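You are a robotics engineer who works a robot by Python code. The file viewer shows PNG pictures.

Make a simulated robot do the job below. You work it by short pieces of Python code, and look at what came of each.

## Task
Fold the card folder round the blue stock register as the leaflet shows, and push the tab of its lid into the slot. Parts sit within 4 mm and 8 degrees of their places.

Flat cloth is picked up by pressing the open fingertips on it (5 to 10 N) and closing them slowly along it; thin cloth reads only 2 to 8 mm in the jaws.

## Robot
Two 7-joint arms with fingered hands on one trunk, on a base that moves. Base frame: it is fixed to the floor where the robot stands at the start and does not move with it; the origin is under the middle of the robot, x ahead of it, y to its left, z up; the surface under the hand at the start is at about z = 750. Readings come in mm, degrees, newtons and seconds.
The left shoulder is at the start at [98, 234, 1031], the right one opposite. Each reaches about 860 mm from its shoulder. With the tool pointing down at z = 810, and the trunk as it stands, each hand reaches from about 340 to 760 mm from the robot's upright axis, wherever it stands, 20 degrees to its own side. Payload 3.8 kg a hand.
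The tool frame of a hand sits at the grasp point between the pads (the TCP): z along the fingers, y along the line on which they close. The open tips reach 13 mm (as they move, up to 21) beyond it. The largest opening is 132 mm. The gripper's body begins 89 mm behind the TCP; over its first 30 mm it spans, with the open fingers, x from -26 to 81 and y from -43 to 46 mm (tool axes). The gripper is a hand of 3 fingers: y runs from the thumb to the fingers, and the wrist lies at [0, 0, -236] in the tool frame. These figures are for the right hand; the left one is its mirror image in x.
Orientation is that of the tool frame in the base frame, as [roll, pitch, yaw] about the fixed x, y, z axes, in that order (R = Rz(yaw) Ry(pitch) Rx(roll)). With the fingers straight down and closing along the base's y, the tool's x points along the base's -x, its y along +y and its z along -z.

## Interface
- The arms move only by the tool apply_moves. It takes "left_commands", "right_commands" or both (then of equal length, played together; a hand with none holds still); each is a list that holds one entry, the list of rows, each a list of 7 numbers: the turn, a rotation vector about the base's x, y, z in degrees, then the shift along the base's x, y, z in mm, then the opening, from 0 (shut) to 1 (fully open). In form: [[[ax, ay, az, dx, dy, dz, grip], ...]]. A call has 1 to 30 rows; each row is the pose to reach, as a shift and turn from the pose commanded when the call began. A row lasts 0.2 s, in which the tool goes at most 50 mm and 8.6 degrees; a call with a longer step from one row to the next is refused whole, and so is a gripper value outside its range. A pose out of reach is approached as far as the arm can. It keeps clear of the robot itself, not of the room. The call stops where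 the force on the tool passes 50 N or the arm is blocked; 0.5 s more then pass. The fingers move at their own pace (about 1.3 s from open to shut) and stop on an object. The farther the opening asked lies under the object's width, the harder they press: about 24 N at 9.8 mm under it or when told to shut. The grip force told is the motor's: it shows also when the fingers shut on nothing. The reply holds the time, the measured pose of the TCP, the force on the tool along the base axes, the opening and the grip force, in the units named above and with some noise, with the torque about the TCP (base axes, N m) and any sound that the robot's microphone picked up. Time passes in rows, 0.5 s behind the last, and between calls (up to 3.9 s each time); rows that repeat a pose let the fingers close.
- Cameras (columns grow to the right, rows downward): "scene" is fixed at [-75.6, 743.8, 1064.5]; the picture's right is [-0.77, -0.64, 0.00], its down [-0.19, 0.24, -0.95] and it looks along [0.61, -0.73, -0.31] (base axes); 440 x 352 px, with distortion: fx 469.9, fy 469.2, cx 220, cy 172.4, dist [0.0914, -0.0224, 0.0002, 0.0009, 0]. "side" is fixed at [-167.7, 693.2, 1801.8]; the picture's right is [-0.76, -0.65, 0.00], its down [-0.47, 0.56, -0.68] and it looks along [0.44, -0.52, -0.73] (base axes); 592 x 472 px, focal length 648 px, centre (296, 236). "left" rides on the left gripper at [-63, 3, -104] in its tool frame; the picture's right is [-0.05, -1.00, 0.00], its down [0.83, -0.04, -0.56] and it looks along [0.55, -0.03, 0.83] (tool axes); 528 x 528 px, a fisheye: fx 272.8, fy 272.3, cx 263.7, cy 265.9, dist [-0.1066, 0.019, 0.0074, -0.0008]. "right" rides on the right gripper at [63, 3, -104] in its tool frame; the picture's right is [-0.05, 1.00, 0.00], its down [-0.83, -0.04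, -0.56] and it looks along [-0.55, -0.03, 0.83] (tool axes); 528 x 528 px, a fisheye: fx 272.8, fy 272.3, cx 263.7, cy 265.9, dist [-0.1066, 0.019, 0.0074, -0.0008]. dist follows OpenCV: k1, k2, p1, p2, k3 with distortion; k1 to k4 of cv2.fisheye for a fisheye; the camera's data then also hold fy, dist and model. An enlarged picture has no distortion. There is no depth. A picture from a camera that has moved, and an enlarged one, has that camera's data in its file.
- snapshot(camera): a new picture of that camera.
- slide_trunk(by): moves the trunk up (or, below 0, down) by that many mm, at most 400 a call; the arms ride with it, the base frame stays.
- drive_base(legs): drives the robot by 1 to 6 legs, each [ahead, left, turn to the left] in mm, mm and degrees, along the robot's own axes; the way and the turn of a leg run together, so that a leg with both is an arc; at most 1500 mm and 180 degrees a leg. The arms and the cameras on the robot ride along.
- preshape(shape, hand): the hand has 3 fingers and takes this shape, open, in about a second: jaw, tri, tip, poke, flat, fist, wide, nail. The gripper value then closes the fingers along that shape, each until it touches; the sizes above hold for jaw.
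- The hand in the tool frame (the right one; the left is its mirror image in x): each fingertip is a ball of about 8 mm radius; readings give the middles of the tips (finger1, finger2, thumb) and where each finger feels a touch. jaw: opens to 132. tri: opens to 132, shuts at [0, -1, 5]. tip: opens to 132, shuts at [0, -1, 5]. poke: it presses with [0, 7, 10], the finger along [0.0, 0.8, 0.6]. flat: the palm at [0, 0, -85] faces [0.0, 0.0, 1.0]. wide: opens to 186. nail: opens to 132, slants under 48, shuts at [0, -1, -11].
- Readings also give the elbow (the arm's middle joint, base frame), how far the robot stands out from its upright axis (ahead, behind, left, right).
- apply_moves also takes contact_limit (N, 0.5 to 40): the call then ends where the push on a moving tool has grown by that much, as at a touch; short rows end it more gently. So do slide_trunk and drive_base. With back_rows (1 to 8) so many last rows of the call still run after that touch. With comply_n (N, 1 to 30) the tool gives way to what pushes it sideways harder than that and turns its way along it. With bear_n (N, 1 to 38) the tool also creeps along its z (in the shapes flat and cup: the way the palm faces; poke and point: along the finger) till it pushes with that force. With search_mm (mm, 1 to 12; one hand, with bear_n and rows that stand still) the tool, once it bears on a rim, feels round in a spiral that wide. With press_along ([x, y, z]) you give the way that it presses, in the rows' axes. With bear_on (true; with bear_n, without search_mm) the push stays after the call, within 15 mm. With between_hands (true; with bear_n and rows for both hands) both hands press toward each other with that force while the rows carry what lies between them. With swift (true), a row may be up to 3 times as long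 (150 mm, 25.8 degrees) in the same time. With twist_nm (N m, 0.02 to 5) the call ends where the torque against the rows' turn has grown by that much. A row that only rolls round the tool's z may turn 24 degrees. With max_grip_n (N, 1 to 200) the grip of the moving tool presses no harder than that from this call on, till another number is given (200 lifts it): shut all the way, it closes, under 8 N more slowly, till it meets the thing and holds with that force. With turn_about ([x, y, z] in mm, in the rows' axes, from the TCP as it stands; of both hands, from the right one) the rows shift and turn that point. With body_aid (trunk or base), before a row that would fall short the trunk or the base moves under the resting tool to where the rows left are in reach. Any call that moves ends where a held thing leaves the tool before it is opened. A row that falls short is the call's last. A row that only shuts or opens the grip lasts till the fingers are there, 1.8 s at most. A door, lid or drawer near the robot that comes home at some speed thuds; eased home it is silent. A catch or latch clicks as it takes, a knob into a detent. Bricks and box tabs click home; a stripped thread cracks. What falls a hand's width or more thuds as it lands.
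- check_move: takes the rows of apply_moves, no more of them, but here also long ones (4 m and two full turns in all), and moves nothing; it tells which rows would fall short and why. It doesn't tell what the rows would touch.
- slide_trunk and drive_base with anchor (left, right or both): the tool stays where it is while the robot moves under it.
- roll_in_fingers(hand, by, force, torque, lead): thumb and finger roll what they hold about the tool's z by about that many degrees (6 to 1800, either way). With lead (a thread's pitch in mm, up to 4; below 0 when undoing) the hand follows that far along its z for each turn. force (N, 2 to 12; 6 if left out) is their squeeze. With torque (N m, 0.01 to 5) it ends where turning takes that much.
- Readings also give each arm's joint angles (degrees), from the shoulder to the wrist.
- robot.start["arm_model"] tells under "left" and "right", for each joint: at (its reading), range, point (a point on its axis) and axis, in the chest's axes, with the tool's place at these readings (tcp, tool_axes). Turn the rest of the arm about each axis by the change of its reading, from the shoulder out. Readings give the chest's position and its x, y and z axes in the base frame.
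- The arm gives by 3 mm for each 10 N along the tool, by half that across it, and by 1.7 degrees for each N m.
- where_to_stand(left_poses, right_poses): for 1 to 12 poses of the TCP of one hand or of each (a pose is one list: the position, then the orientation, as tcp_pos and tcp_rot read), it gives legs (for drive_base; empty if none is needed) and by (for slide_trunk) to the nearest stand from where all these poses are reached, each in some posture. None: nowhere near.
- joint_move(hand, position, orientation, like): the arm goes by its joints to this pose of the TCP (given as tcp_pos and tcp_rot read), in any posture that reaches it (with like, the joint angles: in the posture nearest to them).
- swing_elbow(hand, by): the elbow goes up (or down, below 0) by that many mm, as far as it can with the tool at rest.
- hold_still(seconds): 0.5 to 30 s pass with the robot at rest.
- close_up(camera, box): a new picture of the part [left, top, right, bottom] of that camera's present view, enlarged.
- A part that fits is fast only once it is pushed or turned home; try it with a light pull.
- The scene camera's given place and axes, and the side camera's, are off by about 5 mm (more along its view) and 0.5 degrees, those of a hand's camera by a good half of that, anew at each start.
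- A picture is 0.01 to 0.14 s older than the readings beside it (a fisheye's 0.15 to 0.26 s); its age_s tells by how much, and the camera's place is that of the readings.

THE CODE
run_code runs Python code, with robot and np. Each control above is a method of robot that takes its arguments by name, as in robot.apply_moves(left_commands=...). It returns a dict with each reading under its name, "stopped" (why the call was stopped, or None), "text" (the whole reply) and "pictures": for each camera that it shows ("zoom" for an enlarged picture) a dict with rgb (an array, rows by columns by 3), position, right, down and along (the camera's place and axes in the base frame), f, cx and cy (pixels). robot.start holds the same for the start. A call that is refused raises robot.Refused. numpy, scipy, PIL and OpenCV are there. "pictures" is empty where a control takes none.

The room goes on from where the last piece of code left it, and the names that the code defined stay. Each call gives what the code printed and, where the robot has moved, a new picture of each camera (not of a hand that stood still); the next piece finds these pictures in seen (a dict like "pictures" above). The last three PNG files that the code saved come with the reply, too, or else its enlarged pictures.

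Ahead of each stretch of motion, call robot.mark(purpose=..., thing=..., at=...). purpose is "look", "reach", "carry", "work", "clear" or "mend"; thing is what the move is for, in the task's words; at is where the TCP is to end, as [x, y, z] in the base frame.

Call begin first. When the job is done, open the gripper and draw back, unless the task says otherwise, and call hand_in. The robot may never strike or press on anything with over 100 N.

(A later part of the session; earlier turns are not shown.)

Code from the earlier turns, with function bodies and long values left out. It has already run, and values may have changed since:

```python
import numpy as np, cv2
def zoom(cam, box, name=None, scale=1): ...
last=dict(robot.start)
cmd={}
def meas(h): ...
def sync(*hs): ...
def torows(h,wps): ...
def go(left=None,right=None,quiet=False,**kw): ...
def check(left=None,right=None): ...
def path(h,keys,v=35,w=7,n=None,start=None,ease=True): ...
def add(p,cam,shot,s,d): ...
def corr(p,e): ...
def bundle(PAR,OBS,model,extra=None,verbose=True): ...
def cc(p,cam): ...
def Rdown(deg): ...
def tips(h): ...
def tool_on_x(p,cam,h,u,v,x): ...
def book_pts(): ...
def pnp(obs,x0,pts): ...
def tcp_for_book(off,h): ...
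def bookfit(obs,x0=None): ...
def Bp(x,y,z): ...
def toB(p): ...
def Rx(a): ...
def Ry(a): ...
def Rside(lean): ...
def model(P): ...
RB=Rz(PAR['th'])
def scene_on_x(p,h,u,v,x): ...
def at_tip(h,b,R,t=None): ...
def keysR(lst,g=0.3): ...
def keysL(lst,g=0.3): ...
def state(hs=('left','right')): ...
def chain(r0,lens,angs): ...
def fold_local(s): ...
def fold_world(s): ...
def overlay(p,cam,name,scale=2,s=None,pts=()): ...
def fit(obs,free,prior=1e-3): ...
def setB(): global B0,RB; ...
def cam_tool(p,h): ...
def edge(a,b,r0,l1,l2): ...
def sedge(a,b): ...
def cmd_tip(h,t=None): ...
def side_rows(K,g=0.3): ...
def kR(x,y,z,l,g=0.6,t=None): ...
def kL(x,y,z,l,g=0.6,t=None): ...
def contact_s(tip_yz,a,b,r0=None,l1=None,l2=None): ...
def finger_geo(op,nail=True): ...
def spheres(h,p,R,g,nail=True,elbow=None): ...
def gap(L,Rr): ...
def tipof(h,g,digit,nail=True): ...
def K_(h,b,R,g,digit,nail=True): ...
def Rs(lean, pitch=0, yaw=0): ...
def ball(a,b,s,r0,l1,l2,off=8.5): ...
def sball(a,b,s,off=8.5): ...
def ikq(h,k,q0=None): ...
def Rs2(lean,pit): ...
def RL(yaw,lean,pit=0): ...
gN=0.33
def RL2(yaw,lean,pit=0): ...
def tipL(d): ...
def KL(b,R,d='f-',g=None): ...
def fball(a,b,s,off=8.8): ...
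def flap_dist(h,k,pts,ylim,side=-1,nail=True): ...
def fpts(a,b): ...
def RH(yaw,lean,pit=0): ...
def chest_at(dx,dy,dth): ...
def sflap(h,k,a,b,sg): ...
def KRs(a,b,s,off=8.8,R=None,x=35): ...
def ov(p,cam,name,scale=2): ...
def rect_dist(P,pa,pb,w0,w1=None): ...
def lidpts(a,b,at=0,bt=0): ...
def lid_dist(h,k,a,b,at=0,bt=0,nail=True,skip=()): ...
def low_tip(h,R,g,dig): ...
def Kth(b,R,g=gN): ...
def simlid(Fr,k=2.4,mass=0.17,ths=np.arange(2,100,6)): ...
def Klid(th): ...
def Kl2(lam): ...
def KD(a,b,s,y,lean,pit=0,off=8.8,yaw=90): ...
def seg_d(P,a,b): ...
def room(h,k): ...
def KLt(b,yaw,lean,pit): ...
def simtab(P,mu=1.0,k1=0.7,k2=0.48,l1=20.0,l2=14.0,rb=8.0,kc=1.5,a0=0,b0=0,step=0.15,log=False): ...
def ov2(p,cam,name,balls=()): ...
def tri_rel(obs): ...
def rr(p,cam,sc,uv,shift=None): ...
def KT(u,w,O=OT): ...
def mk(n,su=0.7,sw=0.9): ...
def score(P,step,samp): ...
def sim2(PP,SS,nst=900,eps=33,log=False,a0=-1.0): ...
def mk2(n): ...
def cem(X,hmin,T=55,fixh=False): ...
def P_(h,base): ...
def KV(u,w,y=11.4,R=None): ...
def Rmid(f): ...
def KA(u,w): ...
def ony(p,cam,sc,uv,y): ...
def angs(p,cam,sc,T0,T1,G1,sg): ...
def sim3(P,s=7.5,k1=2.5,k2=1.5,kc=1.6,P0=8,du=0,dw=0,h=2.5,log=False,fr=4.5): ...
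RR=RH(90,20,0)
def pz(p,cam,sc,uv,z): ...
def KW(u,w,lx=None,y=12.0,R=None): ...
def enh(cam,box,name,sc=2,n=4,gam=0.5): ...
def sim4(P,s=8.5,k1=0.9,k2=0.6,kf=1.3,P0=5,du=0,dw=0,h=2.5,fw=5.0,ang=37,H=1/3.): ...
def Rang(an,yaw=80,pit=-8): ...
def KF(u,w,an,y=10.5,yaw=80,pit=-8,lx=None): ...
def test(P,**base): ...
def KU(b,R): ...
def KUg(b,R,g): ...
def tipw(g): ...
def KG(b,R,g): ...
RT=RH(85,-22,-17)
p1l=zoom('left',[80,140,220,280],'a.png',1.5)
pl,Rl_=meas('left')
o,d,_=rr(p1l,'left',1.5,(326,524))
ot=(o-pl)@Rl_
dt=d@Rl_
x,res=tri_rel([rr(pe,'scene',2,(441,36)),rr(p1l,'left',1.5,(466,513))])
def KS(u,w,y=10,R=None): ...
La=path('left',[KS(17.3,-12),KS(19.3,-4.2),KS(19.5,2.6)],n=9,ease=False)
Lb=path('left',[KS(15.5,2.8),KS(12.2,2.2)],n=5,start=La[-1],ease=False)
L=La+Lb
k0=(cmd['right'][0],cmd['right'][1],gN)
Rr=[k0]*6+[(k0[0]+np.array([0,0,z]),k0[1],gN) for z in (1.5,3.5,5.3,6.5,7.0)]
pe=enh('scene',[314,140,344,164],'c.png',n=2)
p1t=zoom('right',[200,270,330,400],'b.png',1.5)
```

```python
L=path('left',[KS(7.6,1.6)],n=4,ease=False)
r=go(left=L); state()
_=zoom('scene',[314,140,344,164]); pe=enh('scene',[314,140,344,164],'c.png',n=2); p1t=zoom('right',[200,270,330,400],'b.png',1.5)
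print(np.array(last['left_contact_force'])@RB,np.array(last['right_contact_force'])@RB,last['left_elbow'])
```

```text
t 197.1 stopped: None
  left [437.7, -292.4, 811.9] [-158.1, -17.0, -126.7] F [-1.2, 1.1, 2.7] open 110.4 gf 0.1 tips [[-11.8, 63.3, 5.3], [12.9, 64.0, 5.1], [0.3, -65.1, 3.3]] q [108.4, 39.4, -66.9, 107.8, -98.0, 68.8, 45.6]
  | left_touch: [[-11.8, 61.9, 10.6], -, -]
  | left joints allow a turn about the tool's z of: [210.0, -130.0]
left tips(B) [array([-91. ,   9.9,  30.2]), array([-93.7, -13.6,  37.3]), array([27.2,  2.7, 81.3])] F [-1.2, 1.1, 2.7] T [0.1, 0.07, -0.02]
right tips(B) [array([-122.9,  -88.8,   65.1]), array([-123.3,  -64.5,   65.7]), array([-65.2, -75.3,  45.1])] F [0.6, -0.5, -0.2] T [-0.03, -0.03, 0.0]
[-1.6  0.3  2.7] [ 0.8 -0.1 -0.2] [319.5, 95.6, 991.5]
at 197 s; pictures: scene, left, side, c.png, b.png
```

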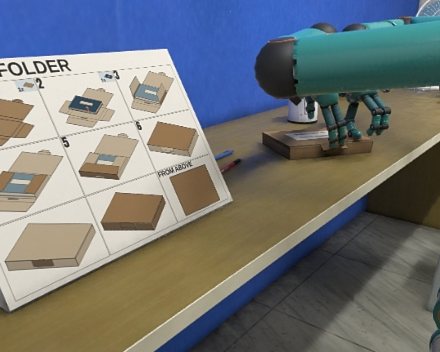

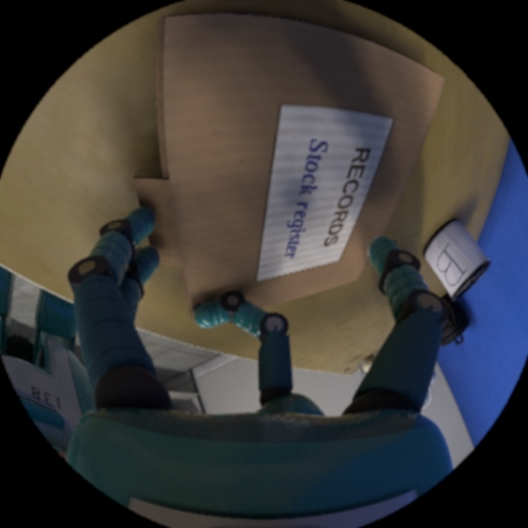

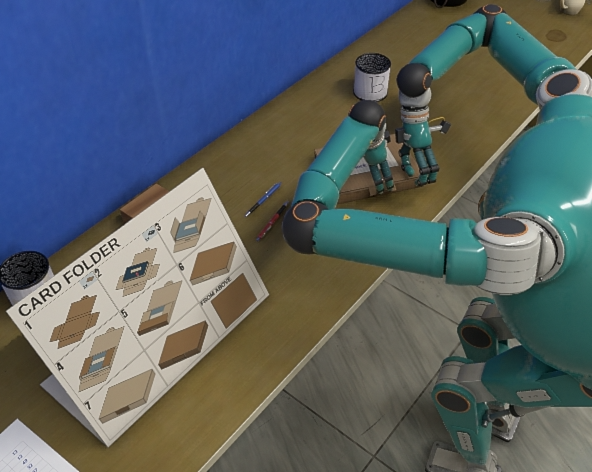

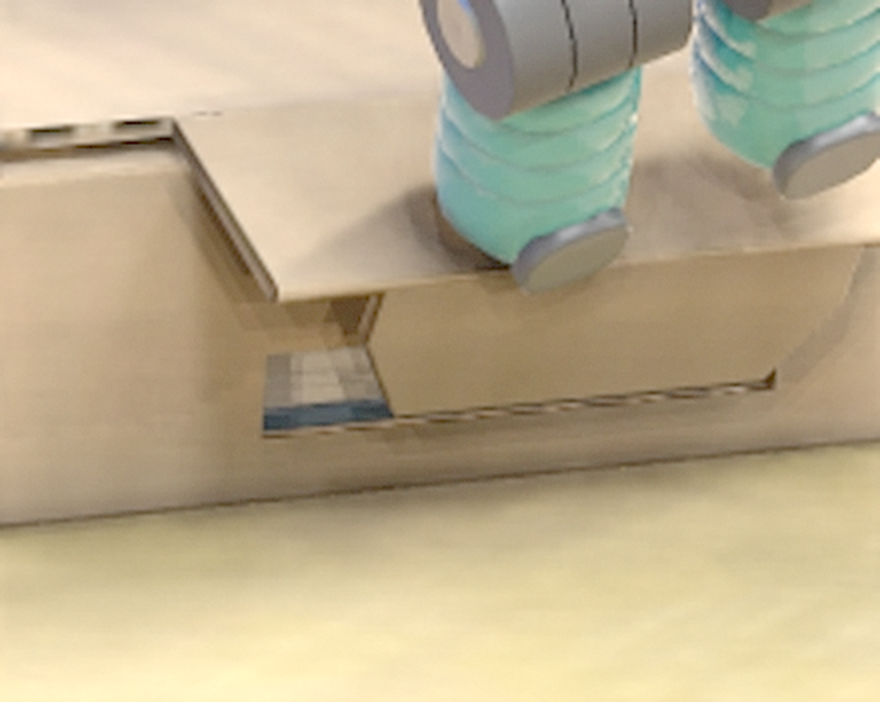

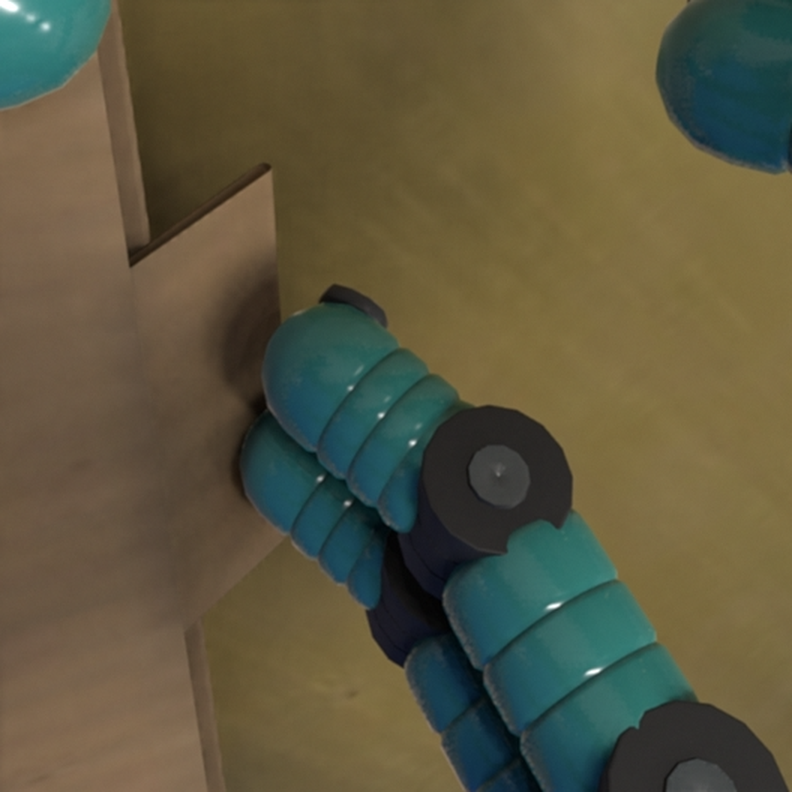

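```python
angs(pe,'scene',2,(174,120),(279,294),(394,418),1)
for uv,y in [((267,354),24),((262,437),24),((775,388),-24),((760,381),-17),((368,345),22),((385,292),22),((188,167),32)]: print(uv,ony(pe,'scene',2,uv,y).round(1))
print('root',pz(p1t,'right',1.5,(130,267),32),pz(p1t,'right',1.5,(185,630),32),'flap',pz(p1t,'right',1.5,(149,242),29.2))
p1s=zoom('scene',[245,108,380,178],'b.png',2); p1c=zoom('right',[170,145,250,225],'a.png',1.5)
```

```text
[-70.6  32.   31.8] [-88.2  32.   21.6] [-82.7  17.    8.3] alpha 30.0 beta 82.8 len 20.4 14.4
(267, 354) [-74.1  24.   12.2]
(262, 437) [-74.1  24.    5.1]
(775, 388) [-75.2 -24.    5. ]
(760, 381) [-83.4 -17.    8.4]
(368, 345) [-86.   22.   15.8]
(385, 292) [-88.   22.   20.8]
(188, 167) [-73.2  32.   28.5]
root [-73.5 -31.1  32. ] [-72.4  32.9  32. ] flap [-76.2 -31.2  29.2]
at 197 s; pictures: b.png, a.png
```

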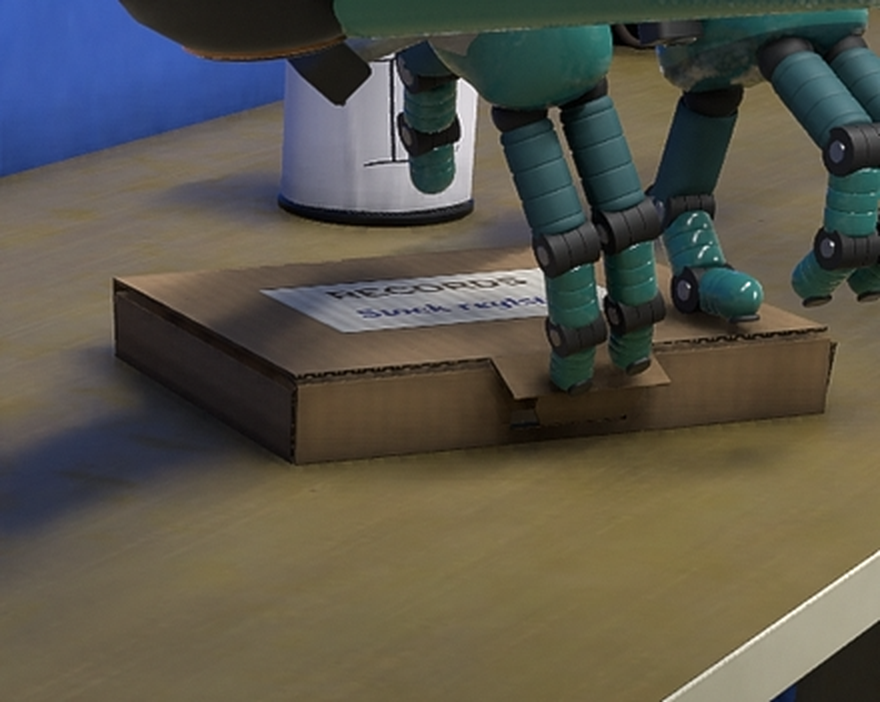

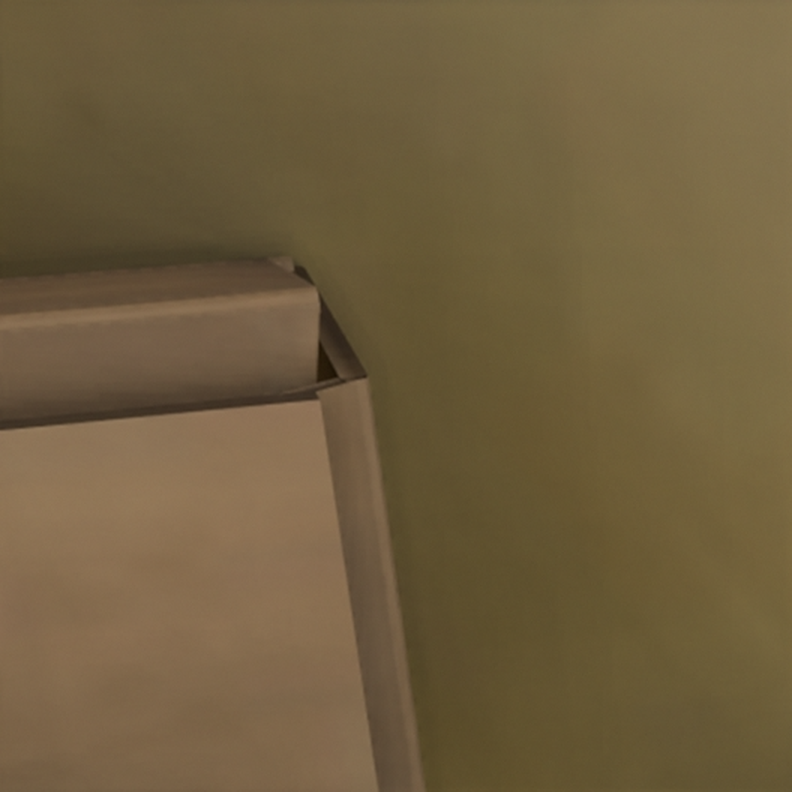

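```python
k0=(cmd['right'][0],cmd['right'][1],gN)
Rr=[(k0[0]+np.array([0,0,z]),k0[1],gN) for z in (-2.2,-4.2)]
L=[KS(7.6,1.6)]*2+path('left',[KS(5.9,3.7),KS(3.9,5.2)],n=4,ease=False)
robot.mark(purpose='work',thing="tab of the lid: swing its tongue up to the slot",at=L[-1][0].round(0).tolist())
r=go(left=L,right=Rr); state()
_=zoom('scene',[314,140,344,164]); pe=enh('scene',[314,140,344,164],'c.png',n=2); p1t=zoom('right',[200,270,330,400],'b.png',1.5)
print(np.array(last['left_contact_force'])@RB,np.array(last['right_contact_force'])@RB,last['left_elbow'])
```

```text
t 198.8 stopped: None
  left [441.2, -293.0, 810.3] [-158.2, -17.0, -126.6] F [-1.2, 1.9, 4.9] open 111.9 gf 0.1 tips [[-12.0, 64.8, 5.1], [12.9, 64.0, 5.1], [0.3, -65.1, 3.3]] q [108.3, 38.9, -67.0, 106.8, -97.8, 68.8, 45.0]
  right [342.9, -324.6, 792.4] [160.4, 0.1, -120.5] F [0.0, -0.2, 5.1] open 42.6 gf 0.0 tips [[12.1, 30.0, -10.7], [-12.2, 30.1, -11.3], [-0.1, -30.3, -12.1]] q [97.9, 72.8, -63.3, 131.0, 104.9, -78.6, -57.6]
  | left_touch: [[-12.3, 63.4, 10.5], -, -]
  | right_touch: [-, -, [-0.5, -53.6, -9.6]]
  | left joints allow a turn about the tool's z of: [210.0, -130.0]
  | right joints allow a turn about the tool's z of: [230.0, -110.0]
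left tips(B) [array([-89.2,  11.4,  28.3]), array([-90.5, -12.3,  35.8]), array([30.5,  4.1, 79.6])] F [-1.2, 1.9, 4.9] T [0.24, 0.26, 0.05]
right tips(B) [array([-122.7,  -87.9,   61.5]), array([-123.1,  -63.6,   62.2]), array([-65.7, -74.4,  42.6])] F [0.0, -0.2, 5.1] T [-0.13, -0.26, -0.02]
[-2.   1.   4.9] [ 0.1 -0.2  5.1] [319.6, 91.8, 990.7]
at 199 s; pictures: scene, side, c.png, b.png
```

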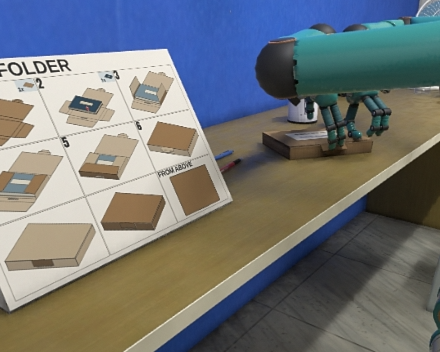

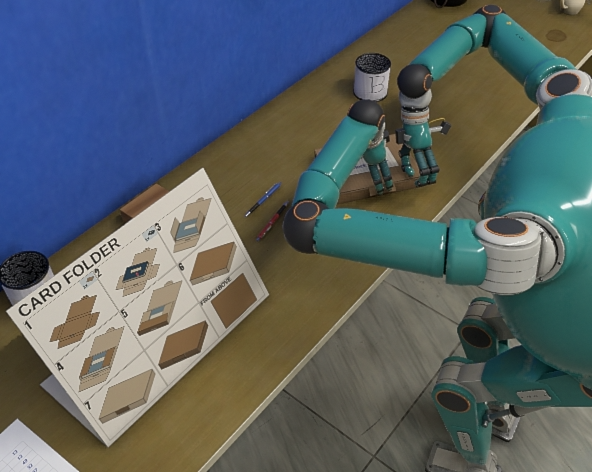

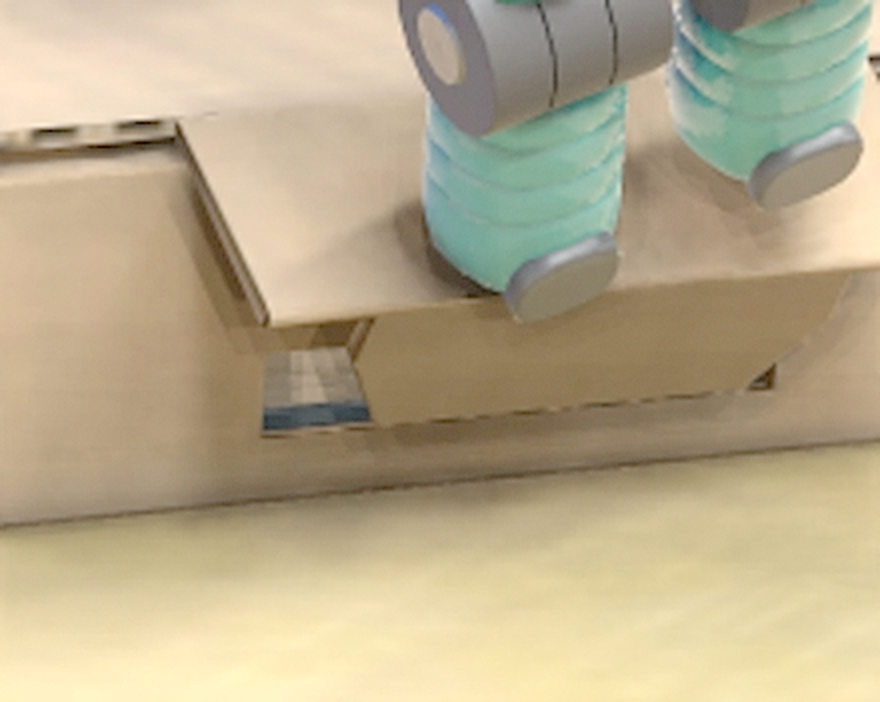

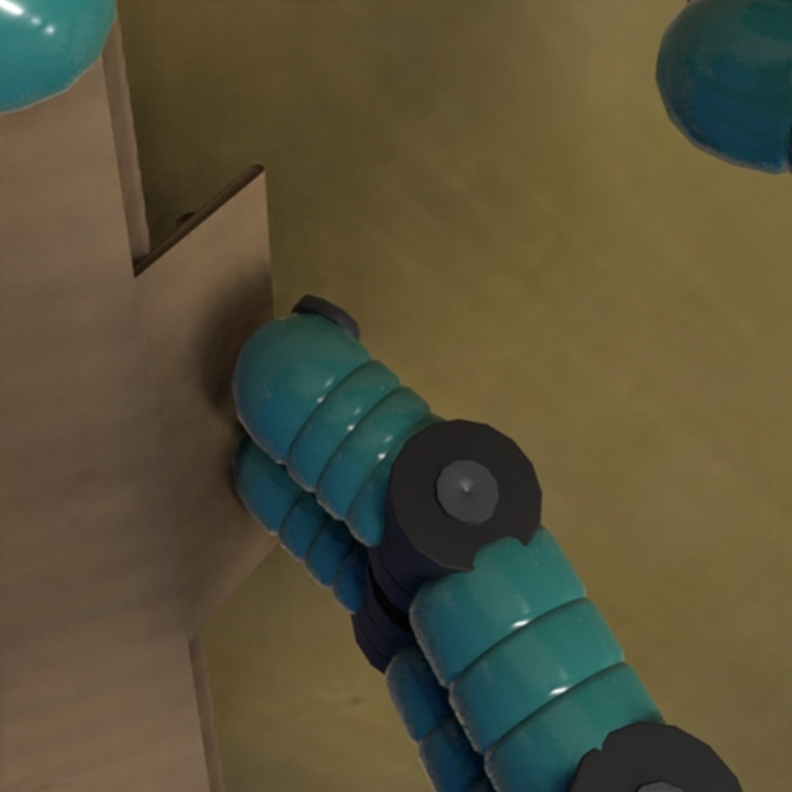

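```python
def meas_tab(pe,T0,T1,G1,G2=None):
    angs(pe,'scene',2,T0,T1,G1,1)
    if G2: print('far tip',ony(pe,'scene',2,G2,-17).round(1))
meas_tab(pe,(179,121),(271,320),(374,427),(742,391))
print(ony(pe,'scene',2,(262,437),24).round(1))
print('root',pz(p1t,'right',1.5,(134,277),32),'flap',pz(p1t,'right',1.5,(149,252),29.2))
pf=enh('scene',[322,149,332,157],'c.png',n=2)
```

```text
[-71.4  32.   31.9] [-87.3  32.   19.2] [-79.8  17.    6.8] alpha 38.6 beta 82.7 len 20.4 14.5
far tip [-81.  -17.    6.9]
[-74.1  24.    5.1]
root [-73.9 -32.3  32. ] flap [-76.  -32.5  29.2]
at 199 s; pictures: c.png
```

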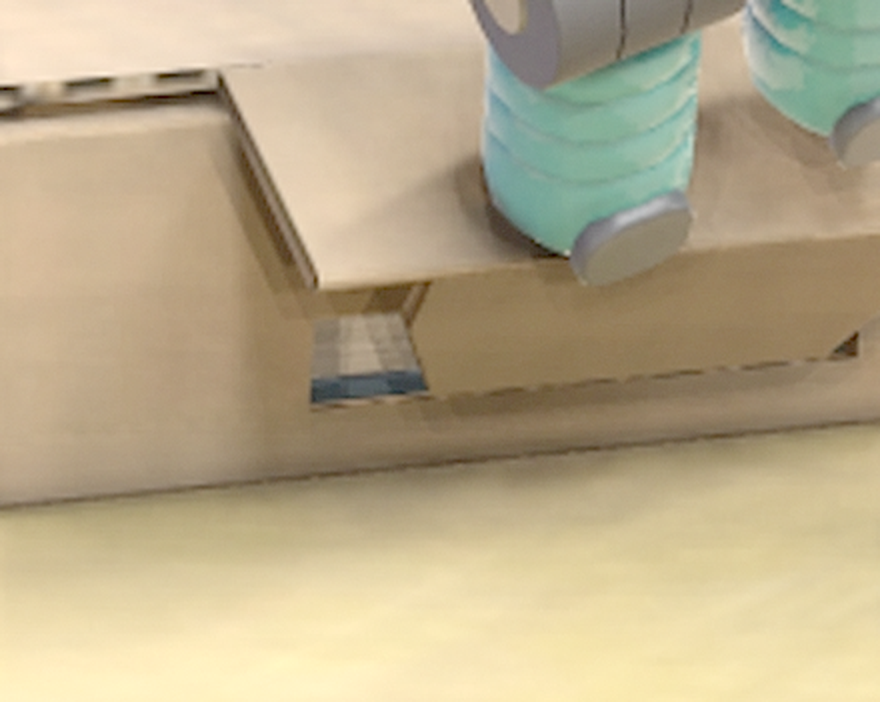

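```python
k0=(cmd['right'][0],cmd['right'][1],gN)
Rr=[(k0[0]+RB@np.array([x,0,z]),k0[1],gN) for x,z in ((0.4,-0.6),(0.8,-1.1),(1.0,-1.3))]
L=path('left',[KS(1.5,5.0),KS(-0.9,6.0)],n=4,ease=False)
robot.mark(purpose='work',thing="tab of the lid: start its tongue into the slot",at=L[-1][0].round(0).tolist())
r=go(left=L,right=Rr); state()
_=zoom('scene',[314,140,344,164]); pe=enh('scene',[314,140,344,164],'c.png',n=2); p1t=zoom('right',[200,270,330,400],'b.png',1.5)
print(np.array(last['left_contact_force'])@RB,np.array(last['right_contact_force'])@RB,last['left_elbow'])
```

```text
t 200.2 stopped: None
  left [445.0, -295.9, 808.1] [-158.6, -16.9, -126.6] F [-3.7, 4.2, 2.6] open 111.8 gf 0.0 tips [[-11.4, 65.8, 5.6], [12.9, 64.0, 5.1], [0.3, -65.1, 3.3]] q [108.4, 38.3, -67.2, 105.7, -97.7, 68.9, 44.5]
  right [342.6, -324.3, 792.7] [160.5, 0.0, -120.6] F [-1.7, 0.9, 7.2] open 42.4 gf 0.1 tips [[12.1, 30.0, -10.7], [-12.2, 30.1, -11.3], [-0.1, -30.3, -12.1]] q [97.9, 72.8, -63.4, 131.0, 104.7, -78.7, -57.4]
  | left_touch: [[-13.1, 63.0, 9.6], -, -]
  | right_touch: [-, -, [-0.2, -53.6, -9.9]]
  | left joints allow a turn about the tool's z of: [210.0, -130.0]
  | right joints allow a turn about the tool's z of: [230.0, -110.0]
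left tips(B) [array([-85.5,  10.3,  25.8]), array([-85.9, -12.6,  34. ]), array([35.4,  3.5, 77. ])] F [-3.7, 4.2, 2.6] T [0.22, 0.26, -0.02]
right tips(B) [array([-123.2,  -87.7,   61.8]), array([-123.6,  -63.4,   62.4]), array([-66.1, -74.3,  43. ])] F [-1.7, 0.9, 7.2] T [-0.22, -0.37, -0.02]
[-5.4  1.6  2.6] [-1.9 -0.1  7.2] [321.1, 90.1, 991.0]
at 200 s; pictures: scene, side, c.png, b.png
```

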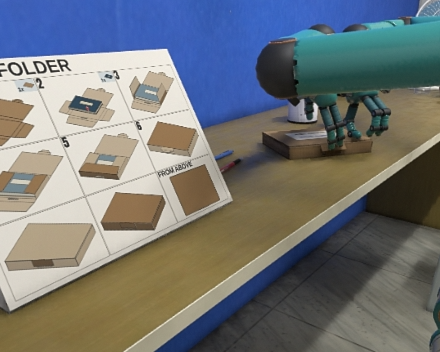

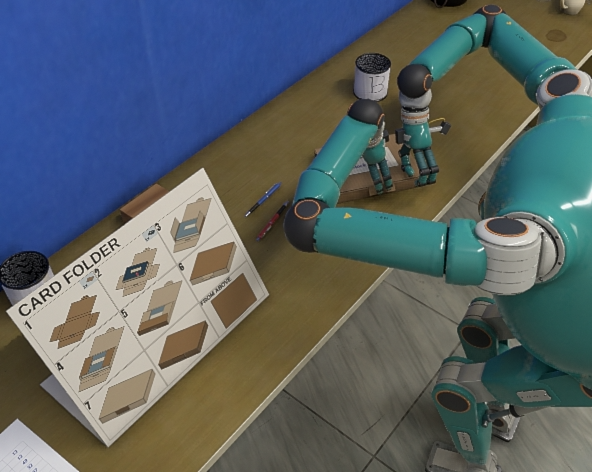

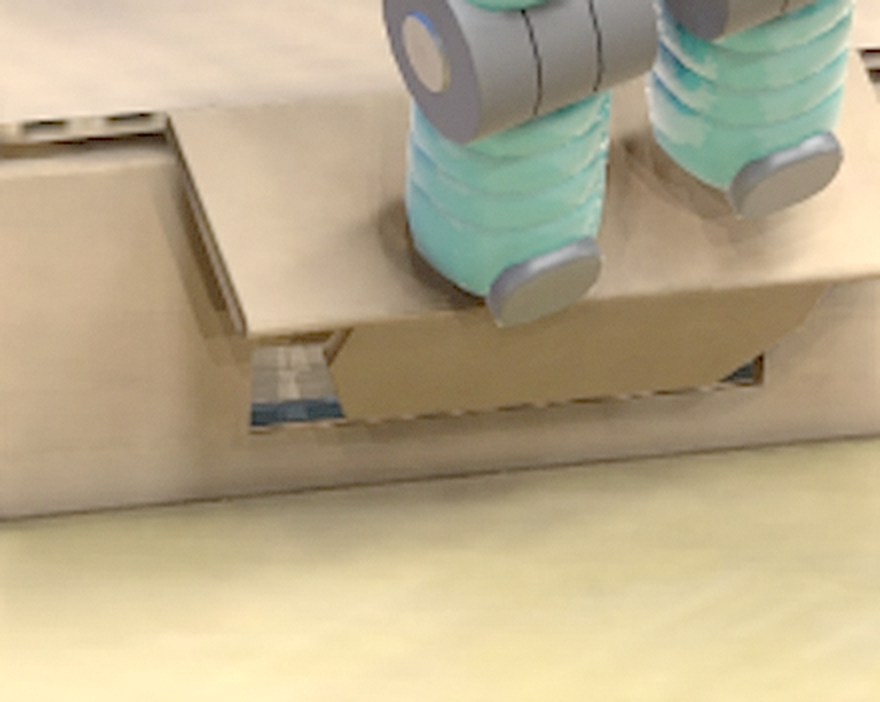

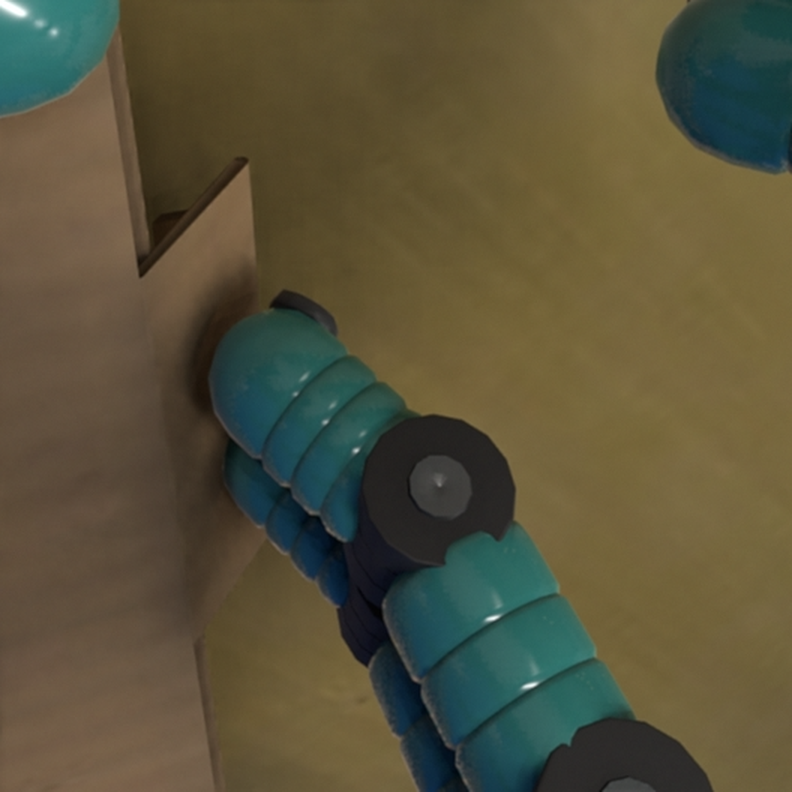

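```python
meas_tab(pe,(168,114),(250,331),(346,420),(716,385))
print(ony(pe,'scene',2,(249,433),24).round(1),ony(pe,'scene',2,(764,385),-24).round(1))
print('root',pz(p1t,'right',1.5,(140,277),32),'flap',pz(p1t,'right',1.5,(152,250),29.2))
pf=enh('scene',[322,149,332,157],'c.png',n=2)
```

```text
[-69.6  32.   32.1] [-84.2  32.   17.5] [-75.5  17.    6.2] alpha 44.9 beta 83.0 len 20.7 14.3
far tip [-77.1 -17.    6.4]
[-72.1  24.    4.9] [-73.6 -24.    4.8]
root [-73.3 -29.6  32. ] flap [-75.1 -30.2  29.2]
at 200 s; pictures: c.png
```

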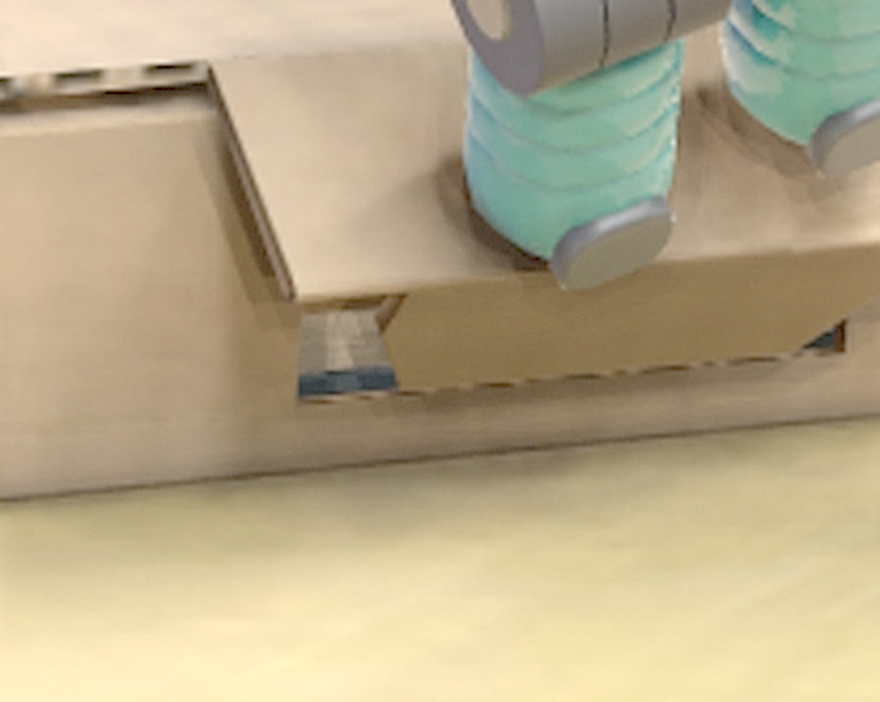

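```python
k0=(cmd['right'][0],cmd['right'][1],gN)
Rr=[(k0[0]+RB@np.array([x,0,z]),k0[1],gN) for x,z in ((-0.4,-0.3),(-0.8,-0.6),(-1.2,-0.8))]
L=path('left',[KS(-4.6,9.0)],n=4,ease=False)
r=go(left=L,right=Rr); state()
_=zoom('scene',[314,140,344,164]); pe=enh('scene',[314,140,344,164],'c.png',n=2); p1t=zoom('right',[200,270,330,400],'b.png',1.5)
print(np.array(last['left_contact_force'])@RB,np.array(last['right_contact_force'])@RB,last['left_elbow'])
```

```text
t 201.6 stopped: None
  left [448.4, -299.1, 802.9] [-158.4, -16.8, -126.6] F [-3.0, 2.1, 2.8] open 111.2 gf 0.1 tips [[-12.7, 64.5, 4.4], [12.9, 64.0, 5.1], [0.3, -65.1, 3.3]] q [108.2, 37.6, -67.4, 104.6, -98.1, 68.5, 43.8]
  right [341.6, -324.4, 792.3] [160.9, 0.0, -120.7] F [-1.4, -0.7, 8.9] open 42.4 gf 0.1 tips [[12.1, 30.0, -10.7], [-12.2, 30.1, -11.3], [0.2, -31.1, -11.7]] q [98.0, 72.8, -63.4, 131.2, 104.4, -78.7, -57.0]
  | left_touch: [[-12.1, 58.9, 9.3], -, -]
  | right_touch: [-, -, [-0.1, -54.4, -9.2]]
  | left joints allow a turn about the tool's z of: [210.0, -130.0]
  | right joints allow a turn about the tool's z of: [230.0, -110.0]
left tips(B) [array([-79.9,  11. ,  21.6]), array([-81.2, -13.6,  28.5]), array([39.9,  2.6, 72. ])] F [-3.0, 2.1, 2.8] T [0.2, 0.2, 0.0]
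right tips(B) [array([-124.1,  -88.3,   61.2]), array([-124.5,  -64. ,   61.8]), array([-66.3, -75.3,  42.2])] F [-1.4, -0.7, 8.9] T [-0.28, -0.39, -0.11]
[-3.7  0.2  2.8] [-0.8 -1.3  8.9] [320.7, 86.3, 987.1]
at 202 s; pictures: scene, left, side, c.png, b.png
```

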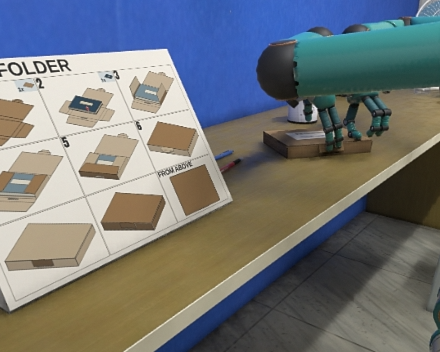

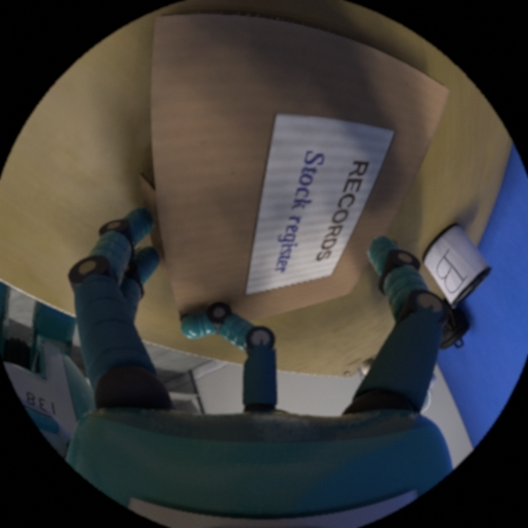

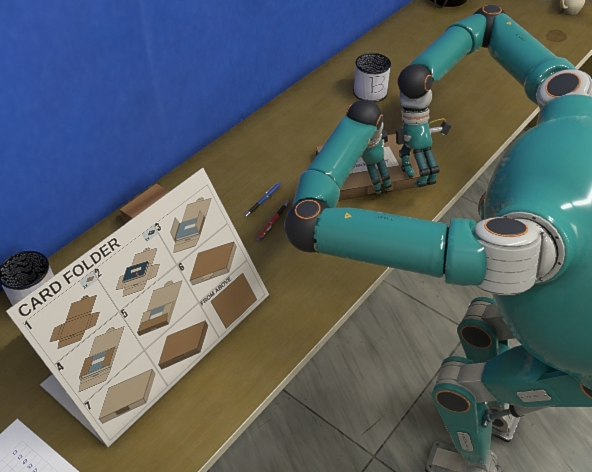

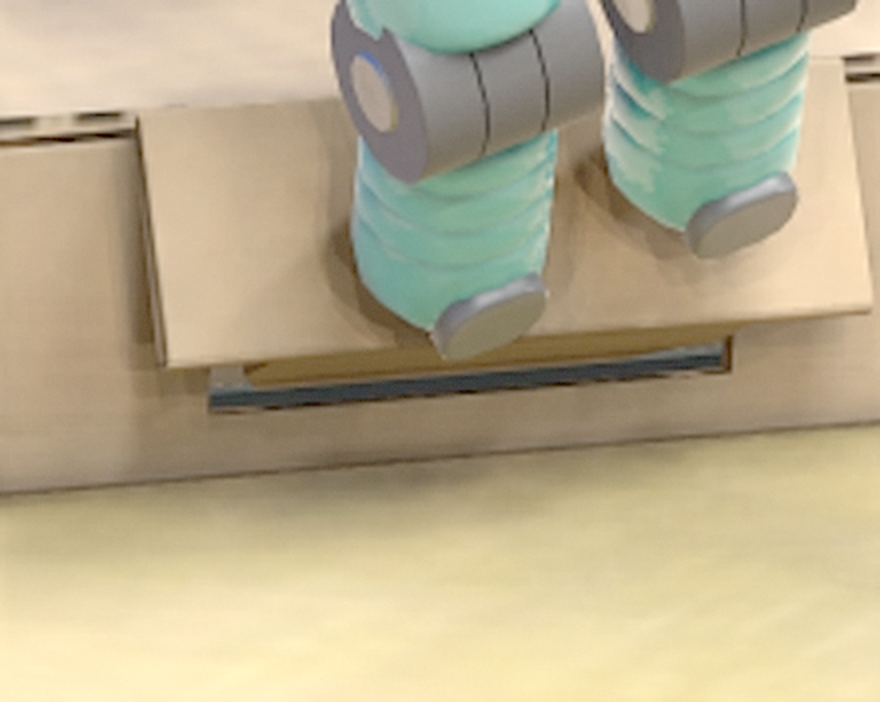

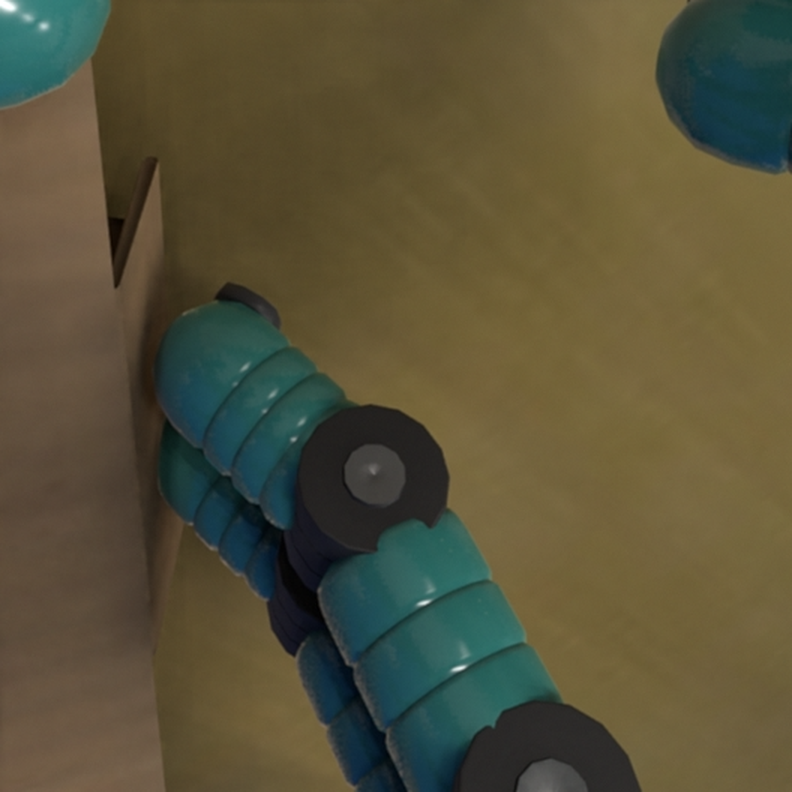

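```python
for n,uv,z in [('root+',(136,117),31.3),('root-',(843,58),31.3),('sill+',(208,413),5.4),('sill-',(732,372),5.4),('base+',(0,493),-0.8),('base-',(879,423),-0.8)]: print(n,pz(pe,'scene',2,uv,z))
print('right cam root',pz(p1t,'right',1.5,(116,289),31.3),pz(p1t,'right',1.5,(155,655),31.3))
x,res=tri_rel([rr(pe,'scene',2,(872,308)),rr(p1t,'right',1.5,(158,159))]); print('knee-',toB(x).round(1),res)
x,res=tri_rel([rr(pe,'scene',2,(843,58)),rr(p1t,'right',1.5,(116,289))]); print('root-',toB(x).round(1),res)
p1s=zoom('scene',[245,108,380,178],'b.png',2); p1c=zoom('right',[170,145,250,225],'a.png',1.5); p1l=zoom('left',[90,130,230,270],'c.png',1.5)
```

```text
root+ [-66.9  33.4  31.3]
root- [-69.7 -31.8  31.3]
sill+ [-67.2  25.    5.4]
sill- [-70.9 -22.6   5.4]
base+ [-63.6  42.   -0.8]
base- [-69.7 -38.1  -0.8]
right cam root [-71.4 -30.2  31.3] [-67.5  33.9  31.3]
knee- [-79.5 -30.1  12.4] [0.2, 0.2]
root- [-71.3 -30.7  31.8] [0.0, 0.0]
at 202 s; pictures: b.png, a.png, c.png
```

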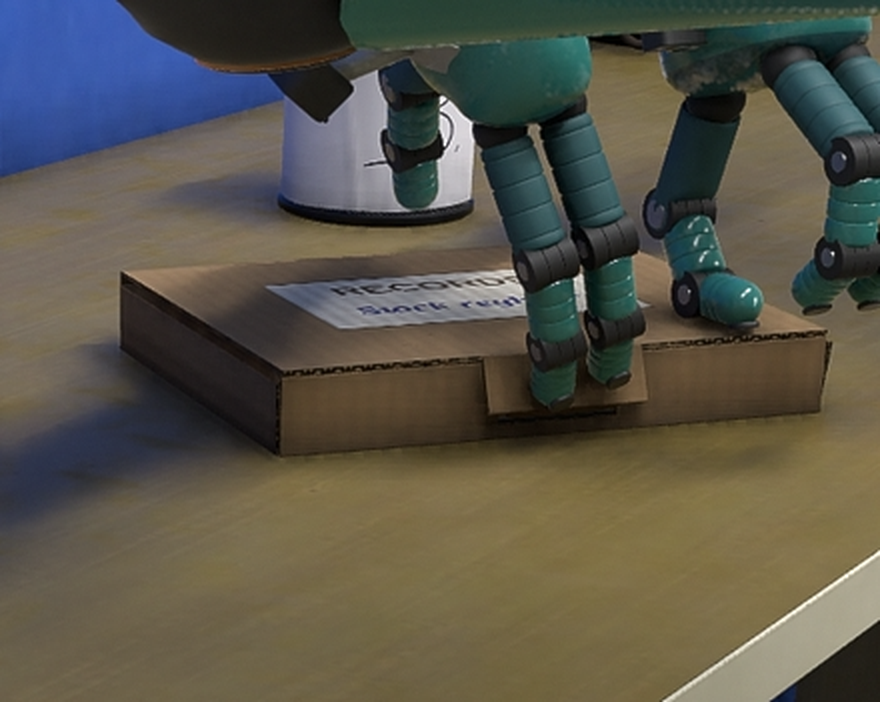

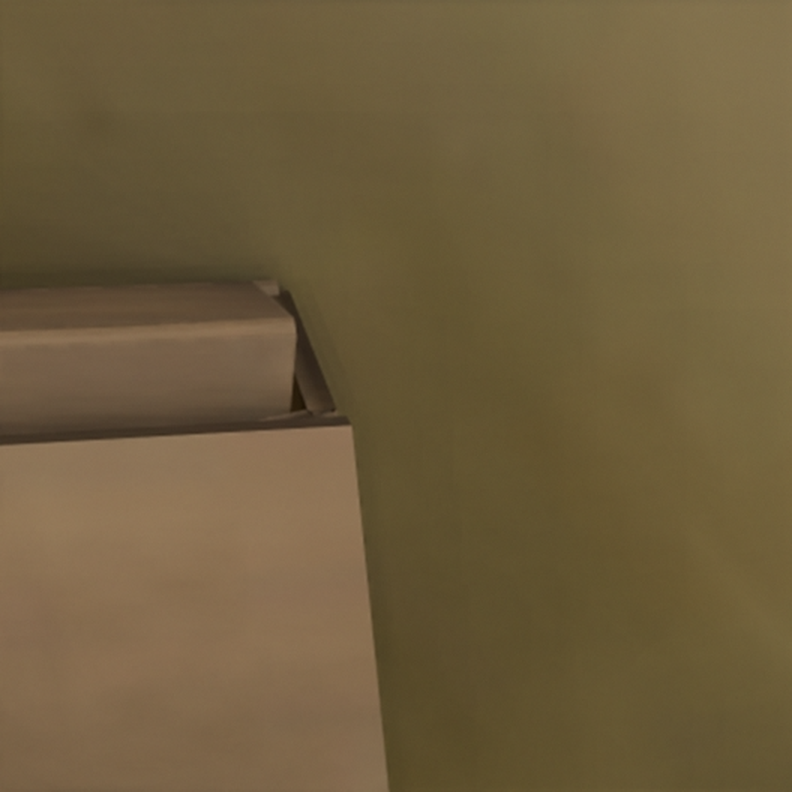

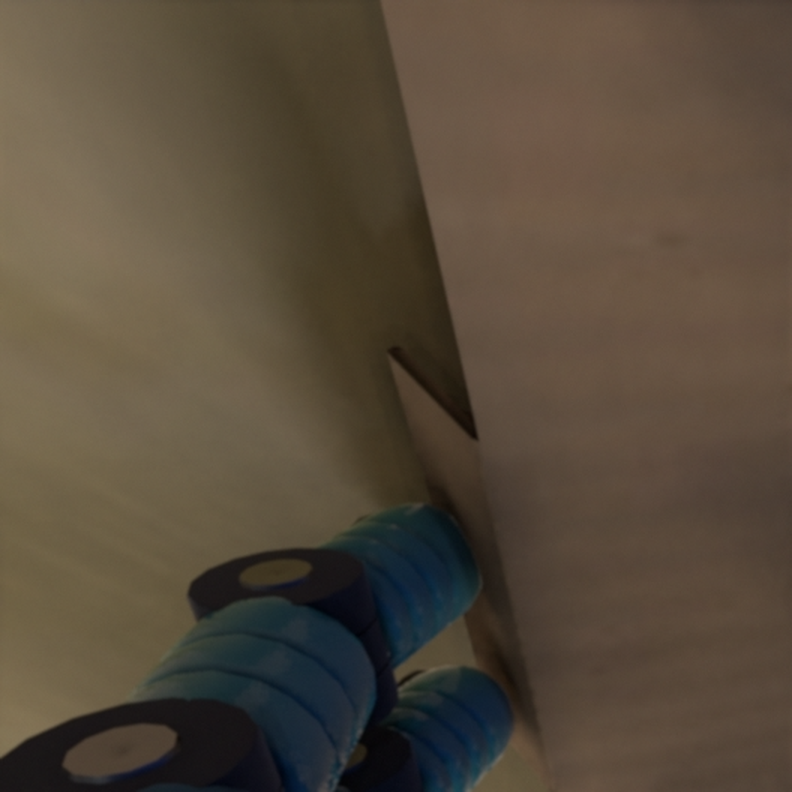

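```python
RT2=RH(81,-22,-17)
k0=(cmd['right'][0],cmd['right'][1],gN)
Rr=[(k0[0]+RB@np.array([x,0,z]),k0[1],gN) for x,z in ((-0.5,-1.3),(-1.0,-2.4),(-1.3,-2.8))]
L=path('left',[KS(-5.0,12.3,R=RH(83,-22,-17)),KS(-8.6,15.2,R=RT2)],n=7,ease=False)
print(gap((*L[-1][:2],0.84),(*meas('right'),gN)))
robot.mark(purpose='work',thing="tab of the lid: push it home into the slot",at=L[-1][0].round(0).tolist())
r=go(left=L,right=Rr); state()
_=zoom('scene',[314,140,344,164]); pe=enh('scene',[314,140,344,164],'c.png',n=2); p1t=zoom('right',[190,270,320,400],'b.png',1.5)
print(np.array(last['left_contact_force'])@RB,np.array(last['right_contact_force'])@RB,last['left_elbow'])
```

```text
(10.6, 'box', 'box')
t 203.6 stopped: None
  left [448.1, -302.5, 797.4] [-158.5, -17.0, -130.5] F [-2.5, 2.6, 2.8] open 111.0 gf 0.1 tips [[-12.7, 64.5, 4.4], [12.9, 64.0, 5.1], [0.3, -65.1, 3.3]] q [107.7, 36.7, -67.5, 102.7, -96.4, 68.2, 38.4]
  right [340.5, -324.8, 791.3] [161.5, 0.2, -120.6] F [-0.5, -0.2, 14.2] open 41.8 gf 0.1 tips [[12.1, 30.0, -10.7], [-12.2, 30.1, -11.3], [0.3, -31.3, -10.9]] q [98.0, 72.6, -63.5, 131.7, 103.7, -78.7, -56.4]
  | left_touch: [[-11.8, 57.5, 7.6], -, -]
  | right_touch: [-, -, [-0.4, -53.8, -7.9]]
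  | left joints allow a turn about the tool's z of: [210.0, -150.0]
  | right joints allow a turn about the tool's z of: [230.0, -110.0]
left tips(B) [array([-77.7,  11.8,  16.2]), array([-80.7, -12.6,  23.2]), array([41.4, -4.6, 66.4])] F [-2.5, 2.6, 2.8] T [0.15, 0.13, -0.02]
right tips(B) [array([-125. ,  -89.3,   59.9]), array([-125.5,  -65.1,   60.6]), array([-67.1, -76.3,  40.7])] F [-0.5, -0.2, 14.2] T [-0.38, -0.67, -0.05]
[-3.5  0.9  2.8] [-0.3 -0.4 14.2] [321.1, 83.6, 986.2]
at 204 s; pictures: scene, left, side, c.png, b.png
```

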